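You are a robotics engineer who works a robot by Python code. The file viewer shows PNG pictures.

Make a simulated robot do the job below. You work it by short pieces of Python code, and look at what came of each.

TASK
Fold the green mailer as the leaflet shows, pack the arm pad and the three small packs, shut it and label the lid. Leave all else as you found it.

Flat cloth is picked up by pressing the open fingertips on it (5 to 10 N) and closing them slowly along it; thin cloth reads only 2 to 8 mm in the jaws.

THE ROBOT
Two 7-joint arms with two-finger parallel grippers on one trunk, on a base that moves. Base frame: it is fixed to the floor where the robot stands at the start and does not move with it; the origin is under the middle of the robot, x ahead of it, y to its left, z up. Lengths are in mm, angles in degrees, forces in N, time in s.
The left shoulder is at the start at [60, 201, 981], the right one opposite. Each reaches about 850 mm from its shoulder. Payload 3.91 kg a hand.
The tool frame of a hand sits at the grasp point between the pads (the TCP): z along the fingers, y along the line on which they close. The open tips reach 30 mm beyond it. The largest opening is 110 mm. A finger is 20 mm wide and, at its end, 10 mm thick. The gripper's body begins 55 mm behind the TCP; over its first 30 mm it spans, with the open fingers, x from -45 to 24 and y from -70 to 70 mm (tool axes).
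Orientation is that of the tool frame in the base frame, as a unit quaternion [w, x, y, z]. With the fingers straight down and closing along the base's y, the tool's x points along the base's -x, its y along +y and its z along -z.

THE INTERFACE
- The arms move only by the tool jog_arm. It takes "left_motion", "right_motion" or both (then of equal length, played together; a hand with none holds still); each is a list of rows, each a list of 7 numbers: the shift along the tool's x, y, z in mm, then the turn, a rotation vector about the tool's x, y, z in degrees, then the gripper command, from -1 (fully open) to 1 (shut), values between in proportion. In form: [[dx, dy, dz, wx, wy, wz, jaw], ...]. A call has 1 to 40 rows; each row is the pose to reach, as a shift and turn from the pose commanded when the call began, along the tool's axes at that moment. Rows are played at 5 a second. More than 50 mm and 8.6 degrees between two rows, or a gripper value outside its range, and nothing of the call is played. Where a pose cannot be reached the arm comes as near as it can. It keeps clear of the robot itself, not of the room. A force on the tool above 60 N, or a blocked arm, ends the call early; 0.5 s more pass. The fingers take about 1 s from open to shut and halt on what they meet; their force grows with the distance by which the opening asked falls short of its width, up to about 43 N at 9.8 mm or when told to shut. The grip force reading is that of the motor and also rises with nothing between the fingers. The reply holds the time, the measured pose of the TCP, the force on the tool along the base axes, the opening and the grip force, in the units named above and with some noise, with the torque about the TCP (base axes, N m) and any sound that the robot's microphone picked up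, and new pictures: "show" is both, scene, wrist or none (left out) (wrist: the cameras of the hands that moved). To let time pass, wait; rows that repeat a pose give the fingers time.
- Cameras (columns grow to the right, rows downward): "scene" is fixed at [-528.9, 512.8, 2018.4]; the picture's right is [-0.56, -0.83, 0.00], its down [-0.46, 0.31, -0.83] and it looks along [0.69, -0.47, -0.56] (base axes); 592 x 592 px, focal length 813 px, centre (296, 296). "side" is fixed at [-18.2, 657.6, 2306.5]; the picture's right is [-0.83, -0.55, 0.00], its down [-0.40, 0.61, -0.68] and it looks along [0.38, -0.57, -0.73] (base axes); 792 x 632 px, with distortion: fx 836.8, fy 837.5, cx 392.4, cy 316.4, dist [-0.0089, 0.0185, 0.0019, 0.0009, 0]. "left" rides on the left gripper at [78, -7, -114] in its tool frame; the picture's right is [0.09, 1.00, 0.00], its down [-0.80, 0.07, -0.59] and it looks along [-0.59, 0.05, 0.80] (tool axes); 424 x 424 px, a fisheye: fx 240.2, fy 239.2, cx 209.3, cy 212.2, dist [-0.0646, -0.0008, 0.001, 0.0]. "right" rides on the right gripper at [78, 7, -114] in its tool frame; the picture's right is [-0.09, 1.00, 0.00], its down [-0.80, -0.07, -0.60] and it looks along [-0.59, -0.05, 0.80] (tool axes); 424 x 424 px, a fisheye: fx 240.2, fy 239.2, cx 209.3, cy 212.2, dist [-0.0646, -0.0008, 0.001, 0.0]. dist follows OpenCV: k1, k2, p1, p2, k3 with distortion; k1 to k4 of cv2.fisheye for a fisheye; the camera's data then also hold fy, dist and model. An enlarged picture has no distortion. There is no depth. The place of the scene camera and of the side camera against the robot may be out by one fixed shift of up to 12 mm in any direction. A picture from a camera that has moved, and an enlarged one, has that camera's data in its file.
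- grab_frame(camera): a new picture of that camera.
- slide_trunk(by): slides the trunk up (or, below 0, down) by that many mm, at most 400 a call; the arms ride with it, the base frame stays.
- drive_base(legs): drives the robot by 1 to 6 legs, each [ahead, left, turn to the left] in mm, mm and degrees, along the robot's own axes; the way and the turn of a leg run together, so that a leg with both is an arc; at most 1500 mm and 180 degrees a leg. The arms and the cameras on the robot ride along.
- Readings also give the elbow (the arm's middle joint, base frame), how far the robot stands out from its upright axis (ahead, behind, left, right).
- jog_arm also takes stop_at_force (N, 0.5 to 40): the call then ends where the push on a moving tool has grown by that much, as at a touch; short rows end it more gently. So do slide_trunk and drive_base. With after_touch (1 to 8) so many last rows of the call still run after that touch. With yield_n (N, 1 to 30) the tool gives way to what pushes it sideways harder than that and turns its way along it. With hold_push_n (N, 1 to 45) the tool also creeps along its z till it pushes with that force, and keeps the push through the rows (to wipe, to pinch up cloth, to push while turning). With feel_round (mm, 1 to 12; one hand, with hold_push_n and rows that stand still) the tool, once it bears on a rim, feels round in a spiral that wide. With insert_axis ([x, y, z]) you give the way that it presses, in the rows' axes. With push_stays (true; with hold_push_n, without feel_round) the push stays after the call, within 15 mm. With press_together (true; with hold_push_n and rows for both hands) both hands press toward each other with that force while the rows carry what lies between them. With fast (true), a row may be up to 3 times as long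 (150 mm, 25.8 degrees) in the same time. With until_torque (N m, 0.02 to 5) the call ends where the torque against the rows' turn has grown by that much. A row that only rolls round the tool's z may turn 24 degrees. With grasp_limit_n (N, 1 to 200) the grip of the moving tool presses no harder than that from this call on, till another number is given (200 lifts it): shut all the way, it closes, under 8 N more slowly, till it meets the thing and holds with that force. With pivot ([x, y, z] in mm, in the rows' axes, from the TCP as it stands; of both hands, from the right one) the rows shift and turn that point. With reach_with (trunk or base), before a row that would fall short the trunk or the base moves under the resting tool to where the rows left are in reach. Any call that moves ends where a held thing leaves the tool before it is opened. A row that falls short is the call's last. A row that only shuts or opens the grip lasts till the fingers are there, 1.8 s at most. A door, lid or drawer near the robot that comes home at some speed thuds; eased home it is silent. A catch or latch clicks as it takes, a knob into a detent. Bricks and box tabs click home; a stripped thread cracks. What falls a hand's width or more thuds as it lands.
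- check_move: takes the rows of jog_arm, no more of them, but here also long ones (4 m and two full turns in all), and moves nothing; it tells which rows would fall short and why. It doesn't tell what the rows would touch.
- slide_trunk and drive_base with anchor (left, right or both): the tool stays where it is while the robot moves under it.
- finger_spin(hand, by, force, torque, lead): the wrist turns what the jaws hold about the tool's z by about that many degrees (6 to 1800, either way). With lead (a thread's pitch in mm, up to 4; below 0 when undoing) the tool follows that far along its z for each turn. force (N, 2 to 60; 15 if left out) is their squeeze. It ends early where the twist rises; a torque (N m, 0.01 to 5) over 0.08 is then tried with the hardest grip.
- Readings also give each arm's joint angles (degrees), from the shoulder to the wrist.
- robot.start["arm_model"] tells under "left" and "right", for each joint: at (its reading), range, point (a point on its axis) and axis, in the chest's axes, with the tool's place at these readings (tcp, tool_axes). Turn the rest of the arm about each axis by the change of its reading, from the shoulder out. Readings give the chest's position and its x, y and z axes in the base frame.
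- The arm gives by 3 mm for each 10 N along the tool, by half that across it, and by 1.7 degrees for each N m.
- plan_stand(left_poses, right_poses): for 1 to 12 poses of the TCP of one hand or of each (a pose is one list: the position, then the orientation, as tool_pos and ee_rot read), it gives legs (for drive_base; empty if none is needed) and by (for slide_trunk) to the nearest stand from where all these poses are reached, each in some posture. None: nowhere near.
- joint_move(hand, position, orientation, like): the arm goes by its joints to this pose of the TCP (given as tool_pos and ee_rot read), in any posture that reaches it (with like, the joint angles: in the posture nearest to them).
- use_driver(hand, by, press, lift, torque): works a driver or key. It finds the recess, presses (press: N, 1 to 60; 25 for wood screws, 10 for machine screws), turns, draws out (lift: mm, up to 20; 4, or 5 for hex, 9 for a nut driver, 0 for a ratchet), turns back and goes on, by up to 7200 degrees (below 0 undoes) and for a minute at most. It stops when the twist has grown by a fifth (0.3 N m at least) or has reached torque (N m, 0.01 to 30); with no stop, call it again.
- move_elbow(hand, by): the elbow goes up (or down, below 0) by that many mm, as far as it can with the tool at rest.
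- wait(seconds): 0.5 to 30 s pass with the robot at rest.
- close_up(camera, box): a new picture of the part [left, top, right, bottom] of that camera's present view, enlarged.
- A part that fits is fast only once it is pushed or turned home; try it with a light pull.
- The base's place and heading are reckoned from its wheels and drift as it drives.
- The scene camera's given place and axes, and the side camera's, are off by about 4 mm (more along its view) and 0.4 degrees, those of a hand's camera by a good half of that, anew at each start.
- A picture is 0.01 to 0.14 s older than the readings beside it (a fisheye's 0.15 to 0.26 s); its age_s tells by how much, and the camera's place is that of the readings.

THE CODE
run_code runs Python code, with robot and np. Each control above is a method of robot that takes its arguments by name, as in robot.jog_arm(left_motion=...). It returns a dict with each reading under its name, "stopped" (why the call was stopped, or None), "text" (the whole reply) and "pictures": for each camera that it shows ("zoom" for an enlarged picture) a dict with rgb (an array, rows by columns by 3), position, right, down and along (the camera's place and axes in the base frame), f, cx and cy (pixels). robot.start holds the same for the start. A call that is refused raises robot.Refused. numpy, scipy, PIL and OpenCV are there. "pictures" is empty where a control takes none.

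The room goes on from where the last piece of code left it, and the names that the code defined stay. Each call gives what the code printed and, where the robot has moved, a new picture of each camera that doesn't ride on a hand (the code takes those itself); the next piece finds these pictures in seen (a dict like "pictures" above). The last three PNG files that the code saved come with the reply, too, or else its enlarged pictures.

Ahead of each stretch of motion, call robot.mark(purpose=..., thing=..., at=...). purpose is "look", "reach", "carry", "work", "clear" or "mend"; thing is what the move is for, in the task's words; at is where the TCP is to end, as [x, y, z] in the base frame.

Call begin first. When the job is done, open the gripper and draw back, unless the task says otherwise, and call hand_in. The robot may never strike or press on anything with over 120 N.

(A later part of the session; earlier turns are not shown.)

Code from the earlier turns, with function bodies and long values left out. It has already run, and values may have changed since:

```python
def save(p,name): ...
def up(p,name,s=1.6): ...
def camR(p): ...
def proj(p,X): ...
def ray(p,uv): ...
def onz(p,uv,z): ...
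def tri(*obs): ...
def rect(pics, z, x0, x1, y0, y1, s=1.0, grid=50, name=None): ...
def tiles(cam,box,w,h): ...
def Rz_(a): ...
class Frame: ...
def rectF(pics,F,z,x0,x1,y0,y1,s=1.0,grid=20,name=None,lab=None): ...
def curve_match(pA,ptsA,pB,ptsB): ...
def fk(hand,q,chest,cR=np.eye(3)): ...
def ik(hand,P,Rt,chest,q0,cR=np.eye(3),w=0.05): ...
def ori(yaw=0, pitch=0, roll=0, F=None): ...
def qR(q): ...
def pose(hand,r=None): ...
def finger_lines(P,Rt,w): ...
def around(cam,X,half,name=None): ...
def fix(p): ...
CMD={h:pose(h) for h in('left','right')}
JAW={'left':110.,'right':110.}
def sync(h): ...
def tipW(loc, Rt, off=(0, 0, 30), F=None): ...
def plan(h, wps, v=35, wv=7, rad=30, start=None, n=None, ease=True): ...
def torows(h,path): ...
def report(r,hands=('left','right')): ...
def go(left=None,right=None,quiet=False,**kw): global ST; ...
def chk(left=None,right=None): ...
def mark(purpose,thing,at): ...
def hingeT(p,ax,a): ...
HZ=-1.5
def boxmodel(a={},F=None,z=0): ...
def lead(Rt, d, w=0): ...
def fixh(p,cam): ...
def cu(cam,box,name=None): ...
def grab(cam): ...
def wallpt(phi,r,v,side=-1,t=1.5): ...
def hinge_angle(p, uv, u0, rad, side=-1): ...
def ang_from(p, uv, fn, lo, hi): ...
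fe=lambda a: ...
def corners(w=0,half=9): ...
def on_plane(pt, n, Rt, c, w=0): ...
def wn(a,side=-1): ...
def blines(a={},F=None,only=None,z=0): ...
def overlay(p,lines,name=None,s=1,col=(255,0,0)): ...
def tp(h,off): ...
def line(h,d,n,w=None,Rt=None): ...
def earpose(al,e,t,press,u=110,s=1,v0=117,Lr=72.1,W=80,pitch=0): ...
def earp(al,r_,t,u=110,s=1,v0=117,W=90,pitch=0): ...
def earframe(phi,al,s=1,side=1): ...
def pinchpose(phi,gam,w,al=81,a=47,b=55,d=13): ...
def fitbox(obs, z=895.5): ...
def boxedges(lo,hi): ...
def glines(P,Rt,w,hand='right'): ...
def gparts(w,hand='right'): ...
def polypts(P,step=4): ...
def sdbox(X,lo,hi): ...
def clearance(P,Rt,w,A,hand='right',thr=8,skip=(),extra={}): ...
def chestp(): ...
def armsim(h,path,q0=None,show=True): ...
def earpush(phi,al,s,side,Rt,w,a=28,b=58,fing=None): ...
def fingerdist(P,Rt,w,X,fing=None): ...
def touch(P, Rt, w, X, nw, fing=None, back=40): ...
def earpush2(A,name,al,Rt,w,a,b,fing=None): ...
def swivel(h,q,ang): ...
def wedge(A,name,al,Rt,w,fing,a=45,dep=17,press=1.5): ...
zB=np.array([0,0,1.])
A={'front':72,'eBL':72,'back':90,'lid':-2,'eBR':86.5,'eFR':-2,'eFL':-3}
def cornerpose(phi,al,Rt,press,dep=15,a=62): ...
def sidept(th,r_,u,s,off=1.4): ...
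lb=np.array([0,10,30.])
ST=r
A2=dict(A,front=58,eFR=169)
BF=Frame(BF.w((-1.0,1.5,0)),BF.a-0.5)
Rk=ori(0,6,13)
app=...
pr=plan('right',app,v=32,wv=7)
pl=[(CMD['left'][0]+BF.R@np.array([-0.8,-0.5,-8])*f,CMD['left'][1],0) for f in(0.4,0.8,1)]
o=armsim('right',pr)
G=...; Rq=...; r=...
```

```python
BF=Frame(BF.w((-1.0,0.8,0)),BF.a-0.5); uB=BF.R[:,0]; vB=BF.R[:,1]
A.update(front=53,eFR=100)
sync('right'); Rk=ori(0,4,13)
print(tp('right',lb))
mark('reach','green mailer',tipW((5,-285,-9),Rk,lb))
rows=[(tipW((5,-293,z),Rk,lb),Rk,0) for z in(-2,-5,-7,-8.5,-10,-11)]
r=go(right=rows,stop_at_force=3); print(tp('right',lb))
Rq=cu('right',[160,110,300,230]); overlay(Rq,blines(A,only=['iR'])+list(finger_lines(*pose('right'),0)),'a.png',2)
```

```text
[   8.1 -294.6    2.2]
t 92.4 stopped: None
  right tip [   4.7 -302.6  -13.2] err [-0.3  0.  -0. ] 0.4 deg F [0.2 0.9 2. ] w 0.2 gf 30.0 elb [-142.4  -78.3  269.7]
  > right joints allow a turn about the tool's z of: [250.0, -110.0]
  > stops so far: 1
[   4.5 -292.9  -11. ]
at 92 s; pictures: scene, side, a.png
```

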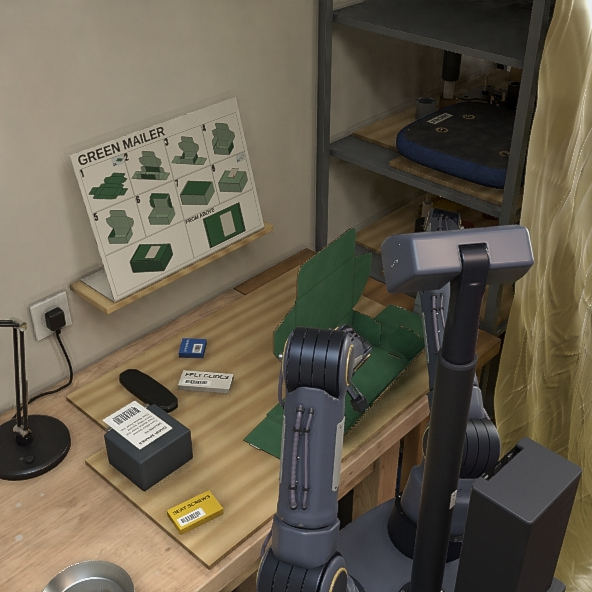

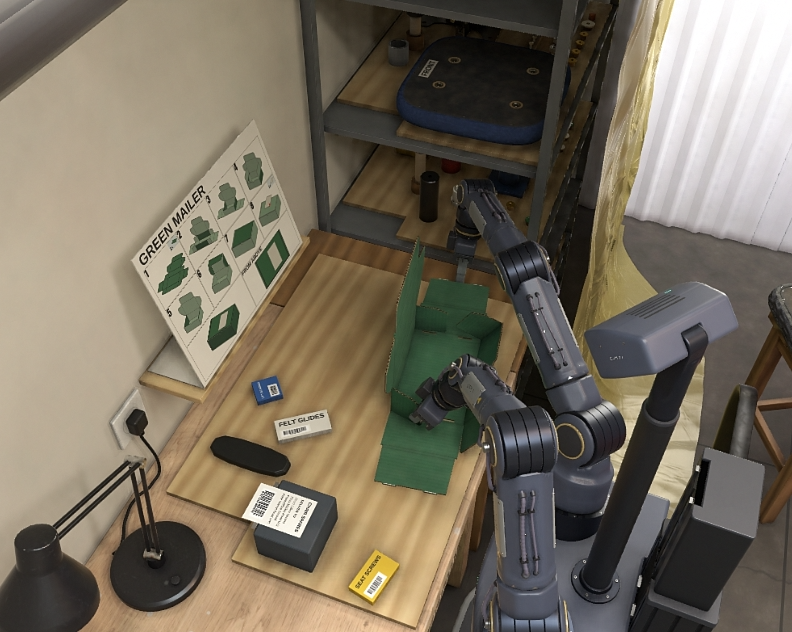

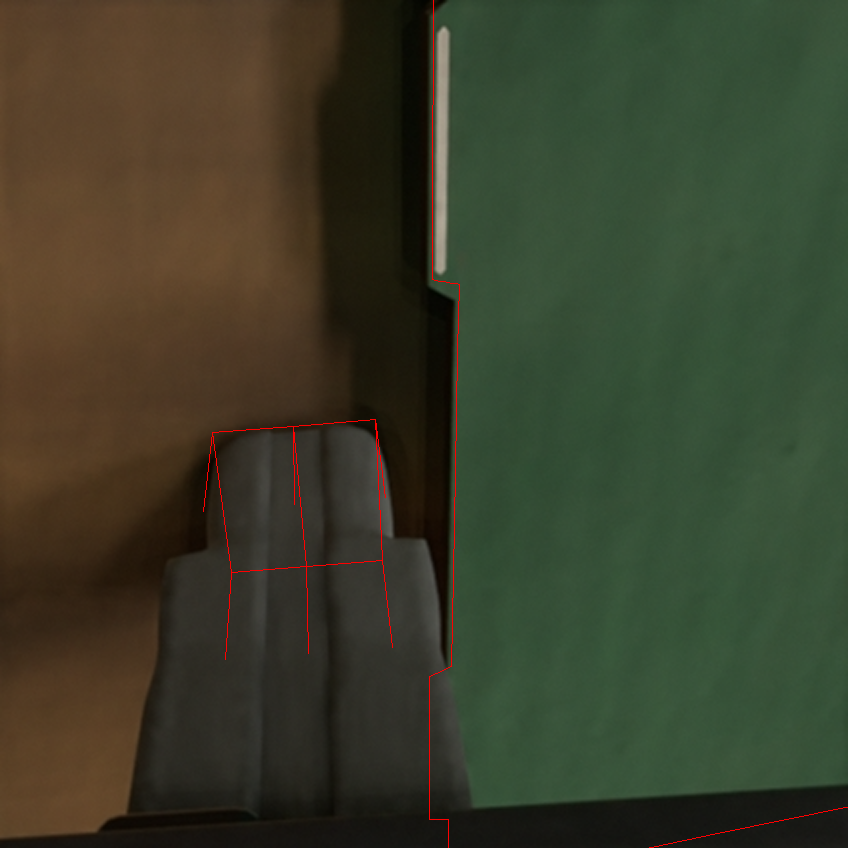

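```python
def hookpose(th,e,t,press,u=5,s=-1,pitch=4,w=0,Lr=166.4):
    Rt=ori(0,pitch,-s*t); y=-s*(w/2+10)
    if th+t<88: return (tipW(sidept(th,Lr-press,u,s),Rt,(0,y,30-e)),Rt,w)
    return (tipW(sidept(th,Lr-e,u,s),Rt,(0,y,29)),Rt,w)
rows=[hookpose(*x) for x in[(0,7.3,13,0),(0,7,13,3.5),(1.5,7,13,4),(4,7.5,14,4),(8,8,16,4),(14,9,19,4),(21,11,21,3.5),(29,13,21,3.5)]]
rows2=[hookpose(*x) for x in[(37,14,21,3),(46,15,20,2.5),(55,16,18,2),(64,16,16,1),(73,17,15,0),(81,17,14,0),(87,17,13,0),(90,17,13,0)]]
o=armsim('right',rows+rows2); print('wrist',[BF.l(x[3][5]).round().tolist() for x in o[::4]])
r=chk(right=rows+rows2)
if 'every row' in r['text']:
    mark('work','green mailer',rows2[-1][0])
    r=go(right=rows+[rows[-1]]); report(r,('left',))
    A2=dict(A,oR=29)
    Rq=grab('right'); overlay(Rq,blines(A2),'a.png',2)
    G=around('side',BF.w((-20,-130,40)),70); overlay(G,blines(A2),'b.png',1.3)
```

```text
max err 0.0 tarp axis dist min 133 end q [ -5.4  16.7 -41.1  69.9   6.4  92.3 -44.1] elbow [-236.5   30.3  394. ]
wrist [[-10.0, -348.0, 216.0], [-10.0, -354.0, 235.0], [-9.0, -340.0, 298.0], [-11.0, -236.0, 364.0]]
16 rows: every row is in reach
t 94.6 stopped: None
  right tip [   4.2 -270.5   60.3] err [-1.7 -2.3 -0.2] 0.6 deg F [-1.8 -2.4  0.4] w 0.2 gf 29.7 elb [-153.8  -73.   285.2]
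  > right joints allow a turn about the tool's z of: [240.0, -120.0]
  > stops so far: 1
t 94.6 stopped: None
  left tip [ 25.9 135.   18.4] err [ 1.5 -0.1  7.1] 1.0 deg F [-0.7  3.8 17.3] w 2.2 gf 42.6 elb [-184.6  418.5  394.8]
  > right joints allow a turn about the tool's z of: [240.0, -120.0]
  > stops so far: 1
at 95 s; pictures: scene, side, a.png, b.png
```

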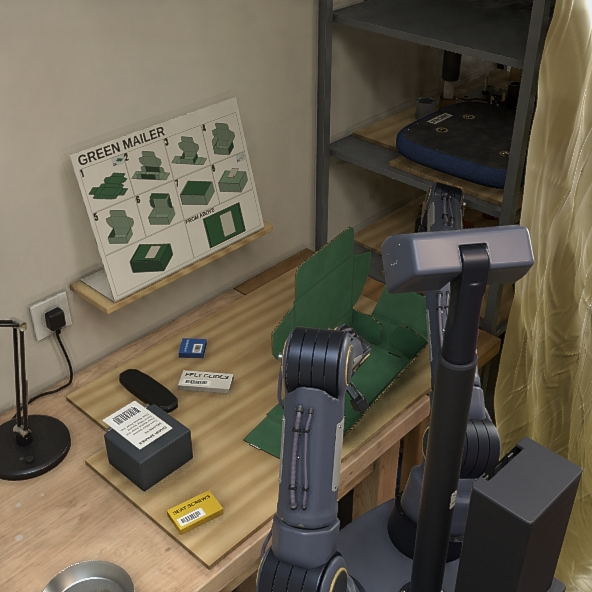

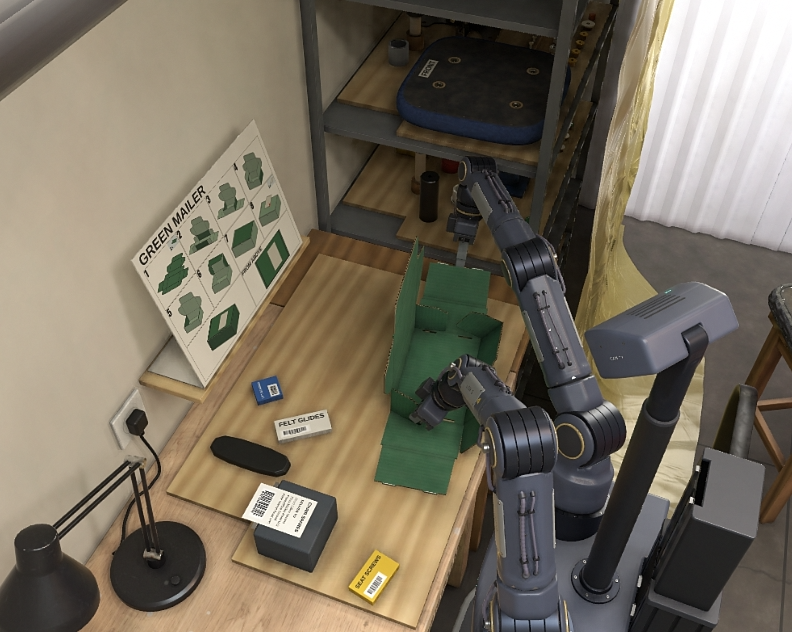

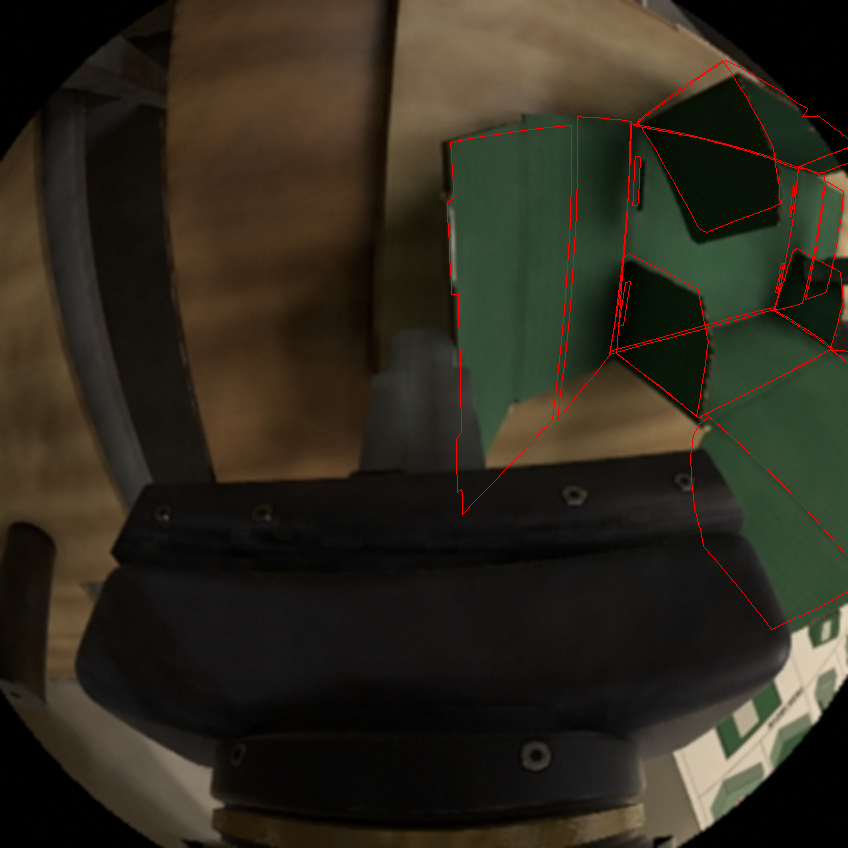

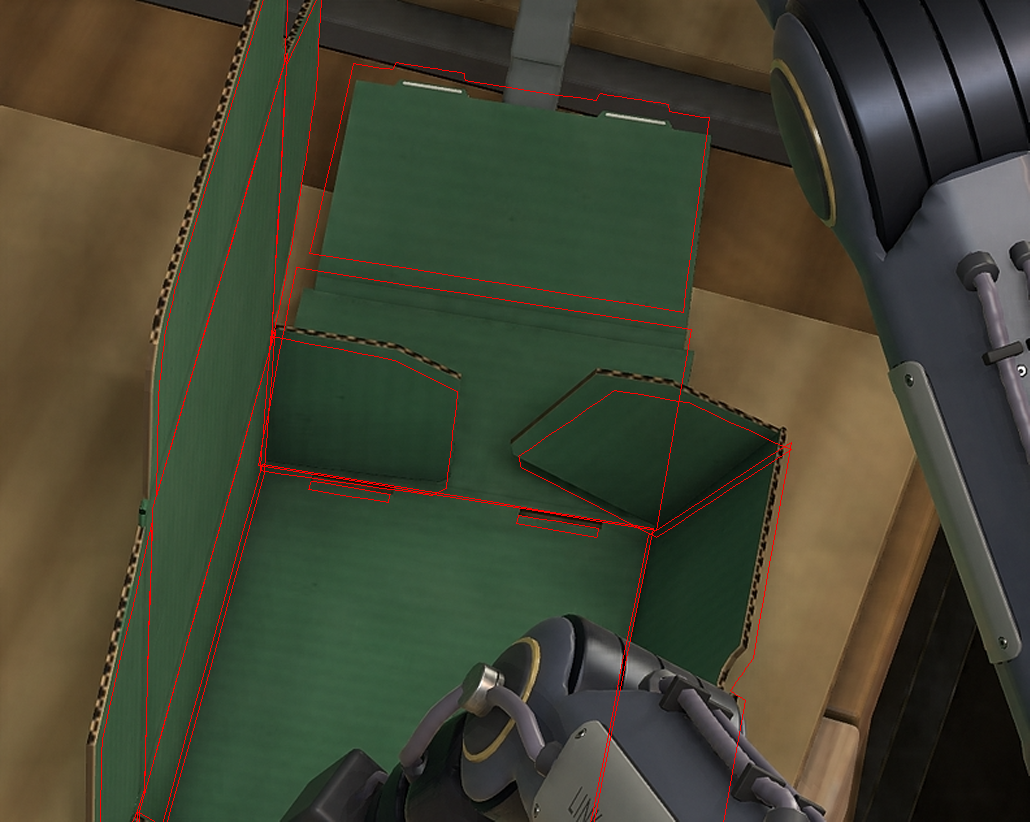

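```python
sync('right'); Pc,Rc=CMD['right']; Rv=ori(0,3,0)
def earcorner(phi,al,s=-1,side=-1,a=63,b=72):
    o,rho,e,nu=earframe(phi,al,s,side); return o+a*rho+b*e
c0=earcorner(54,100); print(c0)
app=[(Pc-15*vB+2*zB,Rc,0,8),(tipW((0,-268,105),ori(0,4,12)),ori(0,4,12),0,30),(tipW((-35,-160,118),Rv),Rv,0,40),(tipW(c0+[4,0,13],Rv),Rv,0)]
pr=plan('right',app,v=30,wv=6)
o=armsim('right',pr); r=chk(right=pr)
if 'every row' in r['text']:
    mark('reach','green mailer',pr[-1][0])
    r=go(right=pr+[pr[-1]]); report(r,('left',))
    A.update(oR=2,sR=10,iR=10)
    Rq=grab('right'); overlay(Rq,blines(A),'a.png',2)
    G=around('side',BF.w((-20,-120,50)),60); overlay(G,blines(A)+list(finger_lines(*pose('right'),0)),'b.png',1.3)
    G3=around('scene',BF.w((-20,-110,60)),50); overlay(G3,blines(A)+list(finger_lines(*pose('right'),0)),'c.png',1.5)
```

```text
[ -56.  -104.5   91.1]
max err 0.0 tarp axis dist min 109 end q [-16.5  -0.4 -36.4  96.  -18.1  75.3 -27.1] elbow [-336.6   33.2  403.8]
10 rows: every row is in reach
t 96.9 stopped: None
  right tip [ -52.  -104.9  105.6] err [-0.2 -0.5  1.5] 0.5 deg F [-0.8 -0.1 -0.5] w 0.2 gf 29.7 elb [-340.1   32.   400.5]
  > right joints allow a turn about the tool's z of: [200.0, -140.0]
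  > stops so far: 1
t 96.9 stopped: None
  left tip [ 24.  134.8  18. ] err [-0.5 -0.5  6.7] 0.8 deg F [ 1.1  1.4 16.2] w 2.2 gf 42.9 elb [-179.9  417.9  392.4]
  > right joints allow a turn about the tool's z of: [200.0, -140.0]
  > stops so far: 1
at 97 s; pictures: scene, side, a.png, b.png, c.png
```

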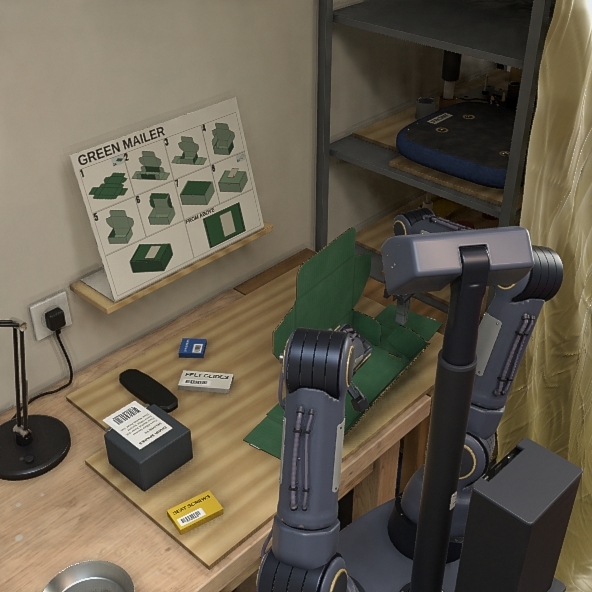

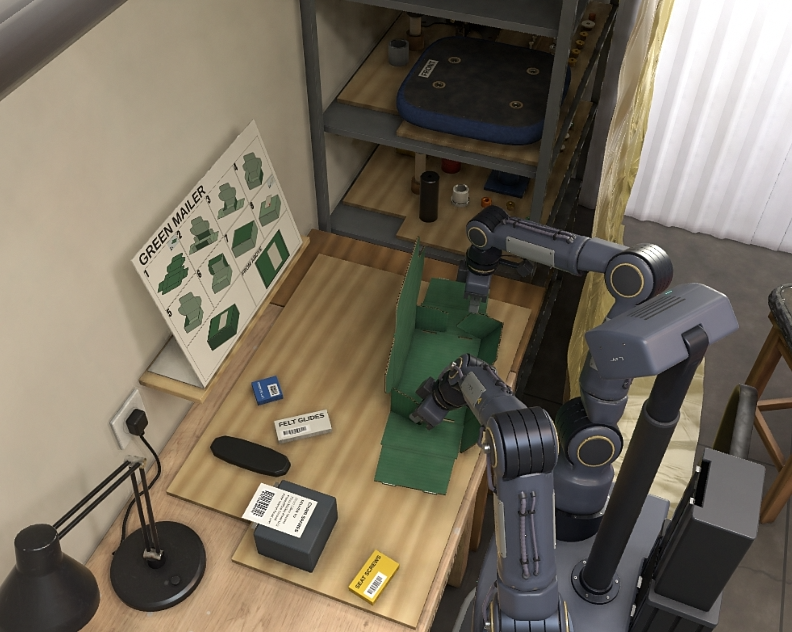

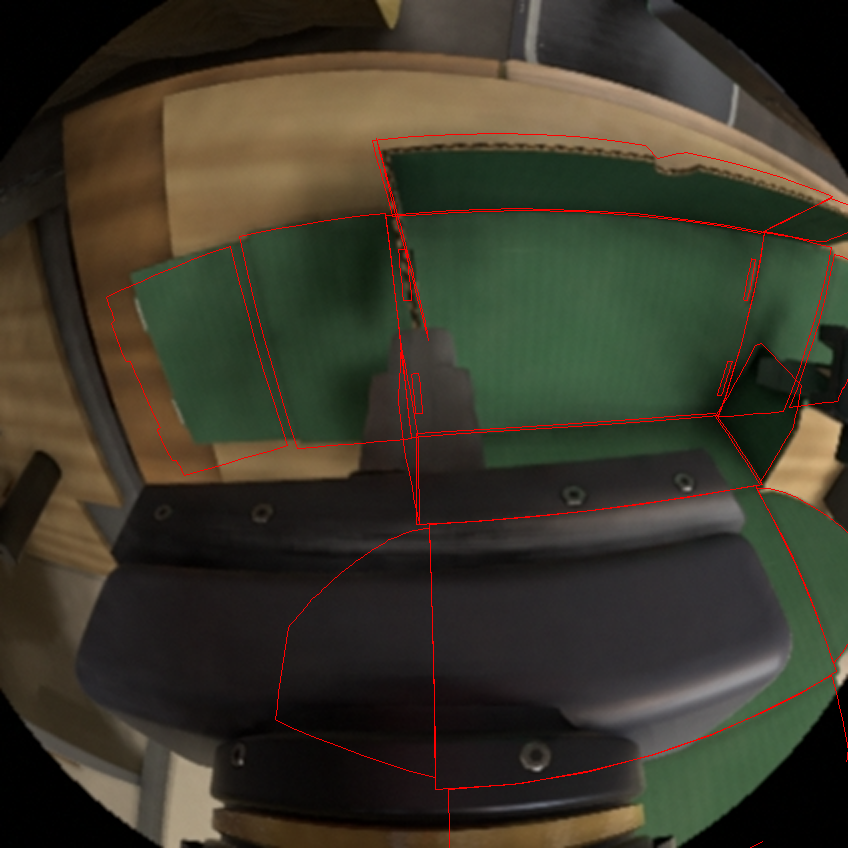

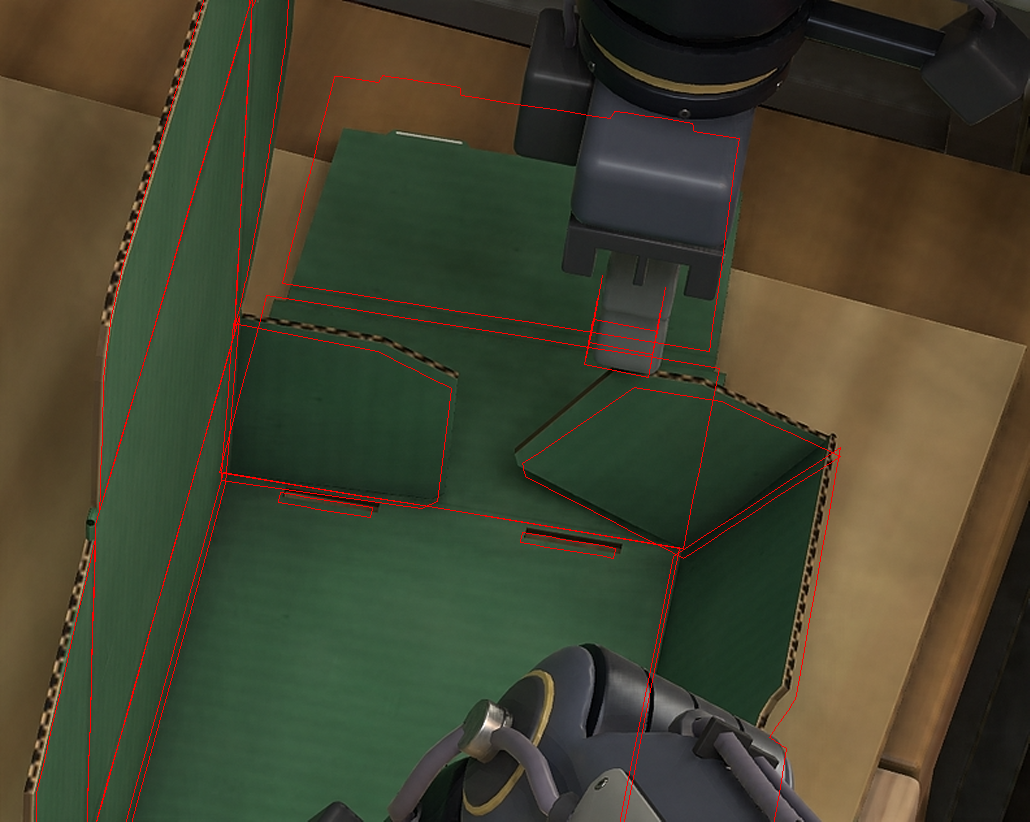

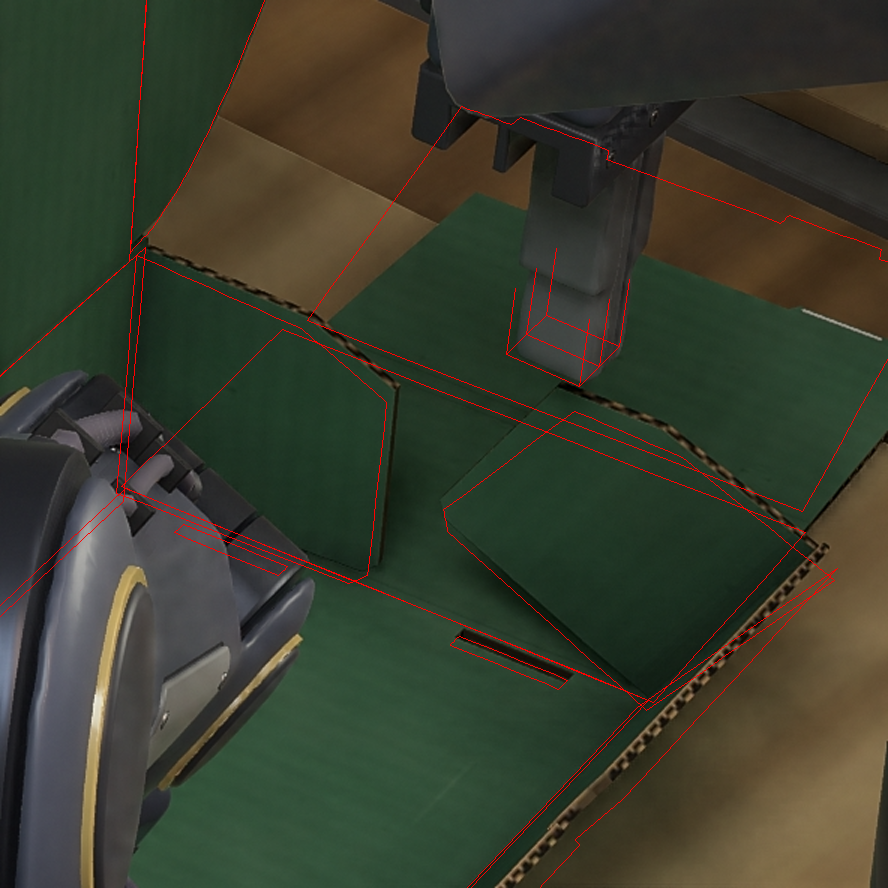

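```python
import inspect
names=['cu','grab','around','overlay','up','save','proj','ray','onz','tri','rect','rectF','fitbox','boxmodel','blines','finger_lines','pose','tp','sync','ori','tipW','plan','line','go','chk','report','mark','clearance','armsim','fk','ik','swivel','earframe','earcorner','earpush2','wedge','cornerpose','pinchpose','sidept','hookpose','touch','polypts']
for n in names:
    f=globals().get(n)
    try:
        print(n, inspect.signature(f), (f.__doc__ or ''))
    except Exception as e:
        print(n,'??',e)
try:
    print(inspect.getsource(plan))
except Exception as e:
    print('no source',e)
print(A); print(BF.__dict__); print(CMD); print(JAW)
```

```text
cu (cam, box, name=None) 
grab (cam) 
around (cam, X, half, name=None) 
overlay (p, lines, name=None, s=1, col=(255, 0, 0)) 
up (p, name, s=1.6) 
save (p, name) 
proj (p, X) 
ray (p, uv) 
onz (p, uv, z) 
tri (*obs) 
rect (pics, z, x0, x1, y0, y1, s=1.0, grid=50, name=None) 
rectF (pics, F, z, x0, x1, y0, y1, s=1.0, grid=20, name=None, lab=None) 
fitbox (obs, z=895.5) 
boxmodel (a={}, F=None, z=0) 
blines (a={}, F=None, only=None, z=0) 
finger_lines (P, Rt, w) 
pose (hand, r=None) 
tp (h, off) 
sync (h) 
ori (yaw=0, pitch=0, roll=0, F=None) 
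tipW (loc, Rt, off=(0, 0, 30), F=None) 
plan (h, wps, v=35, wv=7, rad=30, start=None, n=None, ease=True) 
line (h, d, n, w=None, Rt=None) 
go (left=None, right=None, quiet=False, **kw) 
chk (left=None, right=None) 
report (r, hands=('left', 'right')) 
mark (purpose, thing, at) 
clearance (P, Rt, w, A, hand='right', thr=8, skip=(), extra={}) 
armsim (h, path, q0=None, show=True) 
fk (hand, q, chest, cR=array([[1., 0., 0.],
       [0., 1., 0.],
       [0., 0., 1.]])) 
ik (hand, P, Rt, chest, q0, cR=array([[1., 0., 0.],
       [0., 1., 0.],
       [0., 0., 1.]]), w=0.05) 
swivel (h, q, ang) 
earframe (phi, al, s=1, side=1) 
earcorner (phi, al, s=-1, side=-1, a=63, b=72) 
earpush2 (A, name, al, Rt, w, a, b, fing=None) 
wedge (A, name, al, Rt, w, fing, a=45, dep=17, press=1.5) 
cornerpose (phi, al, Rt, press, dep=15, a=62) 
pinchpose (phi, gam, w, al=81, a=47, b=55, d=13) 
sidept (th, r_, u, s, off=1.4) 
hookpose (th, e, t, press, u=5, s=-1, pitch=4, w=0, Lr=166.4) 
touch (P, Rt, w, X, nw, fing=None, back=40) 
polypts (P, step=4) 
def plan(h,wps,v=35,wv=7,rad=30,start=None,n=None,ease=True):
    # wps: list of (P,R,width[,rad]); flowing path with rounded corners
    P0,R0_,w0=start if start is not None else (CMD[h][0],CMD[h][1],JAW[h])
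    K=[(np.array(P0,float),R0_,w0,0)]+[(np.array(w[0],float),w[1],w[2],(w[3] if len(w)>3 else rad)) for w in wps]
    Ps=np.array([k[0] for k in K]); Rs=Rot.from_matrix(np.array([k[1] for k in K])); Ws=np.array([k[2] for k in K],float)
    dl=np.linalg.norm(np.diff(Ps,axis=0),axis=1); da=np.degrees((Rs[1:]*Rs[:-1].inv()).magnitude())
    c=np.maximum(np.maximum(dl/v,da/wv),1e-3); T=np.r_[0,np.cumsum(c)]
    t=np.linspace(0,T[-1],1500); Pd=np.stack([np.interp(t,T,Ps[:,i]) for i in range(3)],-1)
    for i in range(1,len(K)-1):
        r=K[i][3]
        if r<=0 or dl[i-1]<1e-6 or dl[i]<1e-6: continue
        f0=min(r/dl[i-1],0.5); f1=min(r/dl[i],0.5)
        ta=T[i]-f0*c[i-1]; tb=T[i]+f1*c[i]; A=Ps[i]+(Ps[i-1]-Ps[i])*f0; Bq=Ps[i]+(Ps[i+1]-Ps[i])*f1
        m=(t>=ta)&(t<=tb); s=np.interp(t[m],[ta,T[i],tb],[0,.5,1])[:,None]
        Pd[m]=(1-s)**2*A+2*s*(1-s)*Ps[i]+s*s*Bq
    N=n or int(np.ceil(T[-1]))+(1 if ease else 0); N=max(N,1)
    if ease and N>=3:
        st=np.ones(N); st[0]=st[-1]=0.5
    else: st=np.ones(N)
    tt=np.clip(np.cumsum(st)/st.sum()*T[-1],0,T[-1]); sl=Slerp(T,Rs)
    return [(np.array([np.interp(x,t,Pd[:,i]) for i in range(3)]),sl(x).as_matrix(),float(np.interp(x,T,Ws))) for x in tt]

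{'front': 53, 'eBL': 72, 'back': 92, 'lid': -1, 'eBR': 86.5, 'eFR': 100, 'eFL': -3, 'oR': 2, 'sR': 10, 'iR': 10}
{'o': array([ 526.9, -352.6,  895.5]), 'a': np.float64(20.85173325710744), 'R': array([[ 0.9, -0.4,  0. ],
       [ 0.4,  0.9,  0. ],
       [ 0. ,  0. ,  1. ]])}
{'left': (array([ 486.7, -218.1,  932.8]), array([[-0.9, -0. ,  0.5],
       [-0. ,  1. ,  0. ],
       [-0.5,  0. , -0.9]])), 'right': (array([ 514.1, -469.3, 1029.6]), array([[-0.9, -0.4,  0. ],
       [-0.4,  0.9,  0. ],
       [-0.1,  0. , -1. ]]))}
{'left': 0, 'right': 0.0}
at 97 s; pictures: none, as the robot has not moved
```

```python
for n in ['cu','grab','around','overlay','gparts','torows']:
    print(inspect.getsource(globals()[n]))
A.update(oR=0,sR=0,iR=0,front=57)
ps=grab('side'); pc=grab('scene')
z1=around('side',BF.w([0,0,40]),330,'a.png')
z2=around('scene',BF.w([0,0,40]),330,'b.png')
pr=grab('right'); up(pr,'c.png',2)
print(ST['text'])
```

```text
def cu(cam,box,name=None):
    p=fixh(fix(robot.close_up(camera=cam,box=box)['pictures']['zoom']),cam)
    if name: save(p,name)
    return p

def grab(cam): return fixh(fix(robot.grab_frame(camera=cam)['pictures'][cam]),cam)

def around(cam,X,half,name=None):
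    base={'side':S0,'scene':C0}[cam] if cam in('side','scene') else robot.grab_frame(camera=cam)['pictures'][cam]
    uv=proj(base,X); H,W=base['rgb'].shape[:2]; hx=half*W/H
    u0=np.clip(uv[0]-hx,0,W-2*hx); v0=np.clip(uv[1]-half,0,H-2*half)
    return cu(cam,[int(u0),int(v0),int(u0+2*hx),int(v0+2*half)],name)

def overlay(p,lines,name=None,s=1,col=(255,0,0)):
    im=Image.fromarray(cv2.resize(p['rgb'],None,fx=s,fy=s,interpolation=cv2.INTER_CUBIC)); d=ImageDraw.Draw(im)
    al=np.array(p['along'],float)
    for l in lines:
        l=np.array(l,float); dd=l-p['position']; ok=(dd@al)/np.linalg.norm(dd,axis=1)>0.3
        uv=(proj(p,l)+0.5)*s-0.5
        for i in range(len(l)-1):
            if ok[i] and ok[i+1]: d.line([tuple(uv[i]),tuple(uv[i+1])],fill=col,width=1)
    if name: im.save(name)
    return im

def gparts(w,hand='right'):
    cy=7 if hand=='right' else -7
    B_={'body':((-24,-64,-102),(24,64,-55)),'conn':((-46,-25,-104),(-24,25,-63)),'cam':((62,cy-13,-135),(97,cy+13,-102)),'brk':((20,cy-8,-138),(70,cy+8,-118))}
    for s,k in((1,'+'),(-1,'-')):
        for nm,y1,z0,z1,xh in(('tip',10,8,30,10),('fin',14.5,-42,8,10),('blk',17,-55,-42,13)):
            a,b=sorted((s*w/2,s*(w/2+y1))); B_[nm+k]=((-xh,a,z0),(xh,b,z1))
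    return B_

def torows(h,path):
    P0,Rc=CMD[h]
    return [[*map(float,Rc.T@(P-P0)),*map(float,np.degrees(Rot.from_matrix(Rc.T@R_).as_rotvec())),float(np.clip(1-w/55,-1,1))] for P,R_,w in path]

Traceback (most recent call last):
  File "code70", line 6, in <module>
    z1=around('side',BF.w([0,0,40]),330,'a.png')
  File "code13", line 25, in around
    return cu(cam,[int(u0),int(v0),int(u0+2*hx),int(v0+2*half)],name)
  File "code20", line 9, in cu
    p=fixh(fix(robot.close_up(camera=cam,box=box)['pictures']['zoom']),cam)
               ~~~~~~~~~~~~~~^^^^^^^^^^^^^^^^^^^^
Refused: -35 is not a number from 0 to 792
at 97 s; pictures: none, as the robot has not moved
```

```python
z1=around('side',BF.w([0,0,40]),135,'a.png')
z2=around('scene',BF.w([0,0,40]),135,'b.png')
pr=grab('right'); up(pr,'c.png',2)
print(ST['text'])
```

```text
time: 96.9
left_tool_pos: [486.5, -218.7, 939.5]
left_ee_rot: [0.257, -0.016, 0.966, 0.006]
left_force: [0.5, 1.7, 16.2]
left_torque: [0.11, 0.04, 0.2]
left_width: 2.2
left_finger_force: 42.9
left_joint angles: [-68.9, 42.5, -13.8, 98.2, -36.2, 42.1, 72.2]
left_elbow: [210.0, -26.1, 1287.9]
right_tool_pos: [514.1, -469.8, 1031.1]
right_ee_rot: [0.027, -0.185, 0.982, 0.006]
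right_force: [-0.7, -0.4, -0.5]
right_torque: [-0.03, -0.03, 0.0]
right_width: 0.2
right_finger_force: 29.7
right_joint angles: [-22.9, -0.9, -42.1, 95.8, -18.4, 75.8, -27.1]
right_elbow: [197.7, -443.8, 1296.0]
right joints allow a turn about the tool's z of: [200.0, -140.0]
trunk travel left (down, up): [-425.0, 165.0]
robot x, y, heading: [84.4, -138.6, 10.8]
stands out: [406.0, 287.0, 291.0, 465.0]
chest position: [84.0, -140.7, 980.6]
chest axes: [[0.982, 0.1891, -0.0004], [-0.189, 0.982, 0.001], [0.0005, -0.0009, 1.0]]
stops so far: 1
at 97 s; pictures: a.png, b.png, c.png
```

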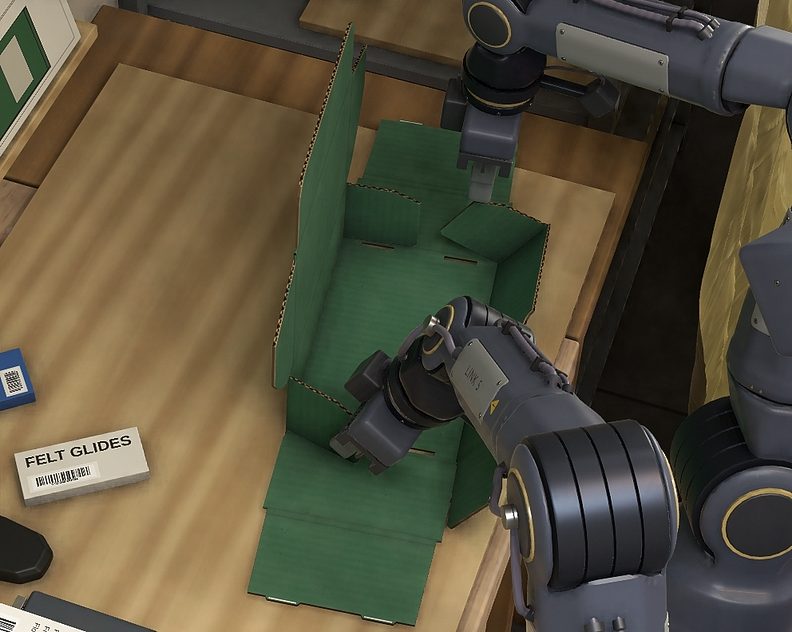

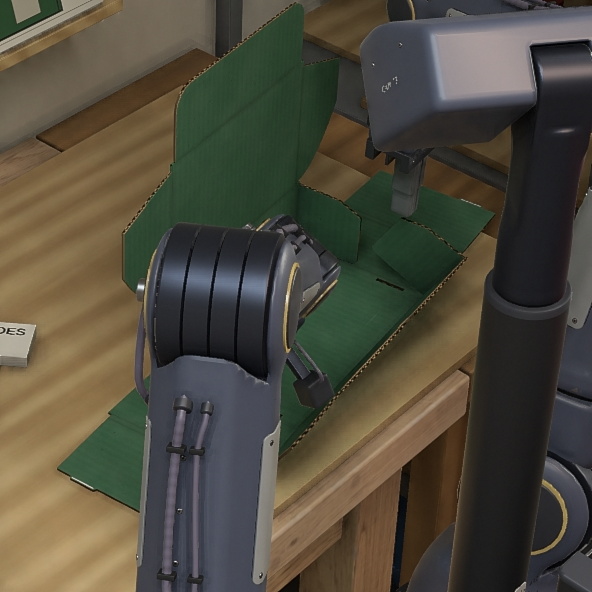

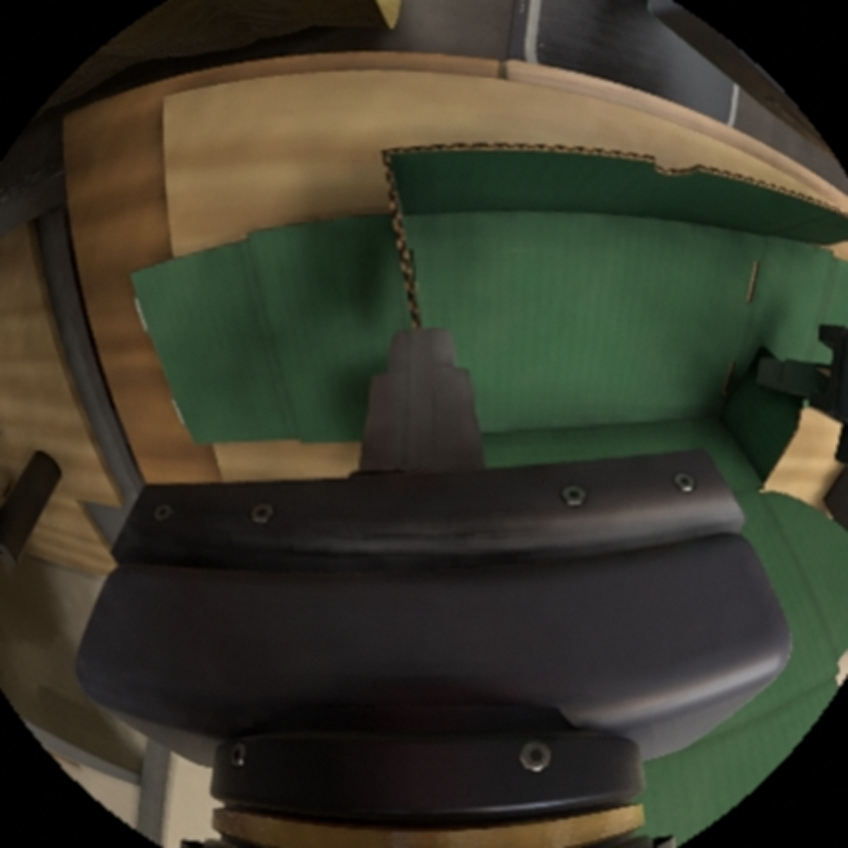

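```python
ps=grab('side'); pc=grab('scene')
zs=around('side',BF.w([-30,150,0]),120); zc=around('scene',BF.w([-30,150,0]),110)
im1=rectF([ps,zs],BF,-3,-220,200,-340,420,s=1.3,grid=20,name='a.png')
im2=rectF([pc,zc],BF,-3,-220,200,-340,420,s=1.3,grid=20,name='b.png')
pl=grab('left'); up(pl,'c.png',2)
```

```text
at 97 s; pictures: a.png, b.png, c.png
```

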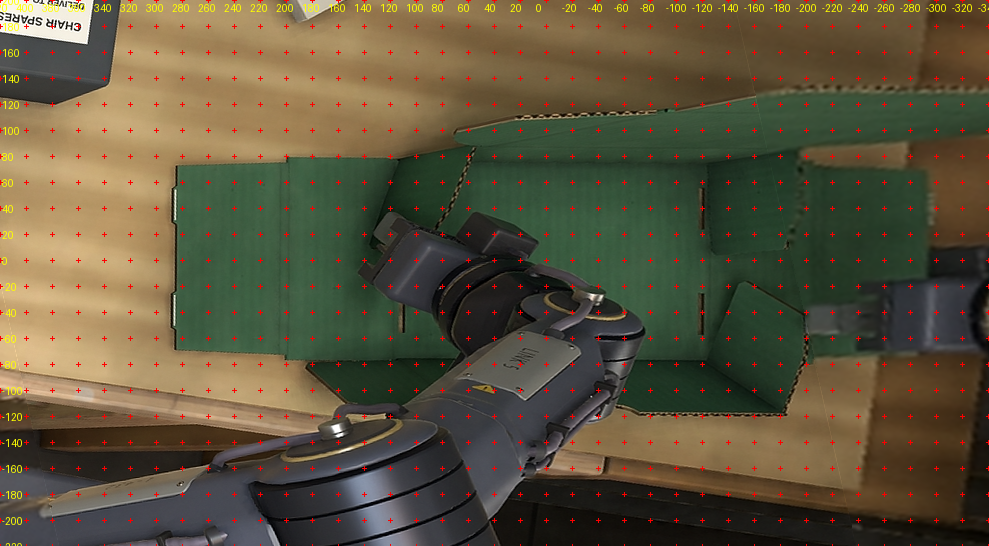

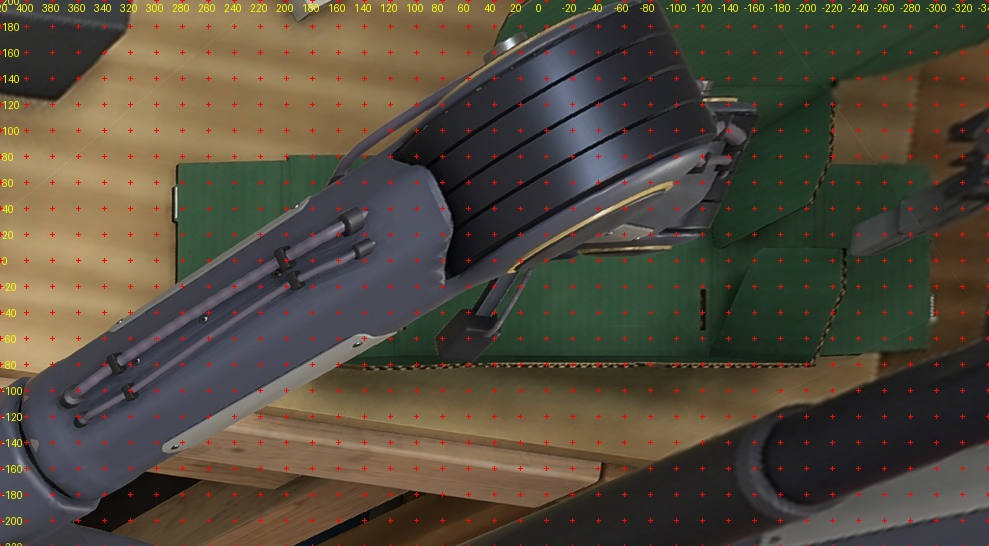

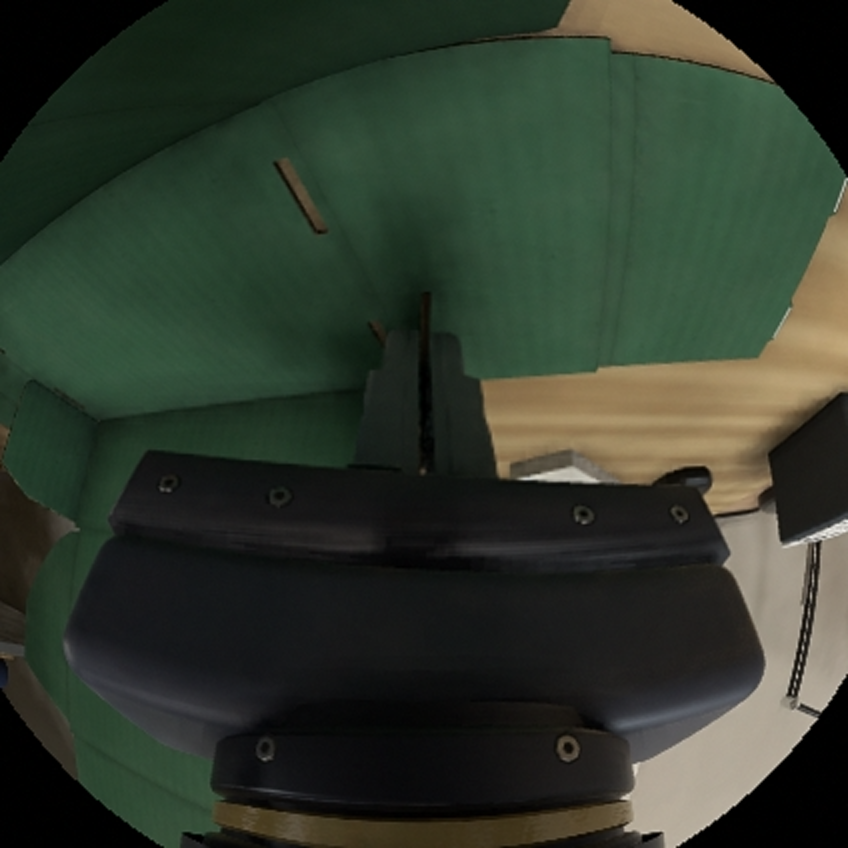

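```python
z=around('side',BF.w([0,285,0]),40,'a.png')
z=around('scene',BF.w([40,285,0]),30,'b.png')
z=cu('left',[350,60,424,190],'c.png')
```

```text
at 97 s; pictures: a.png, b.png, c.png
```

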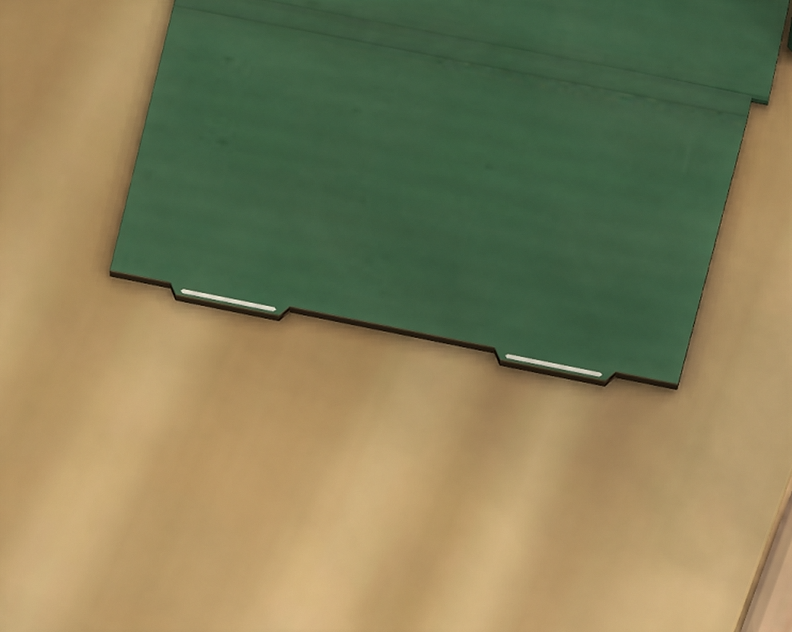

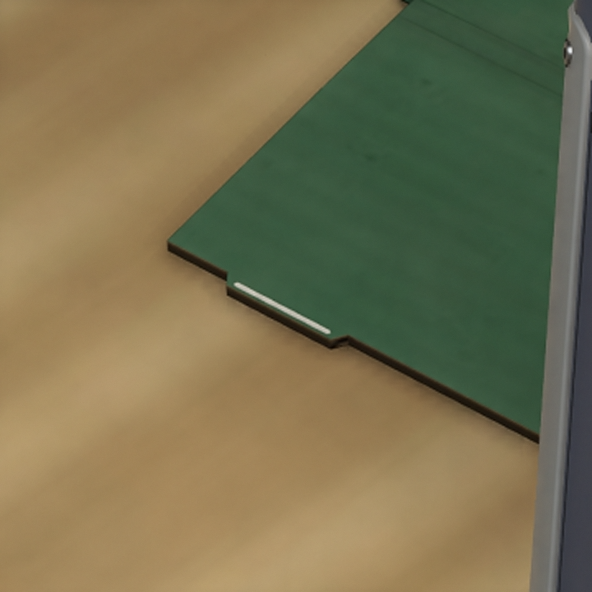

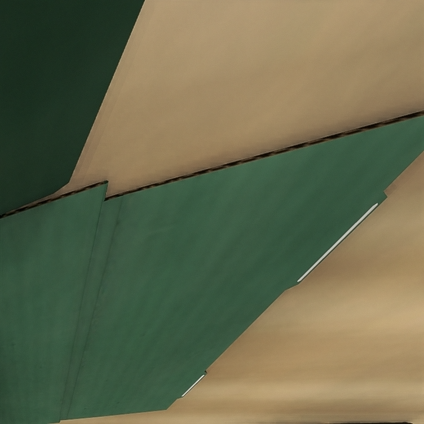

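```python
A.update(front=57,eFR=99)
zs=around('side',BF.w([-20,-110,50]),55); zc=around('scene',BF.w([-20,-110,50]),52); pr=grab('right')
L=blines(A,only=['base','front','eFR','eBR','back','slotR1','slotR-1'])
overlay(zs,L,'a.png',1.3); overlay(zc,L,'b.png',1.5); overlay(pr,L,'c.png',2.2)
```

```text
at 97 s; pictures: a.png, b.png, c.png
```

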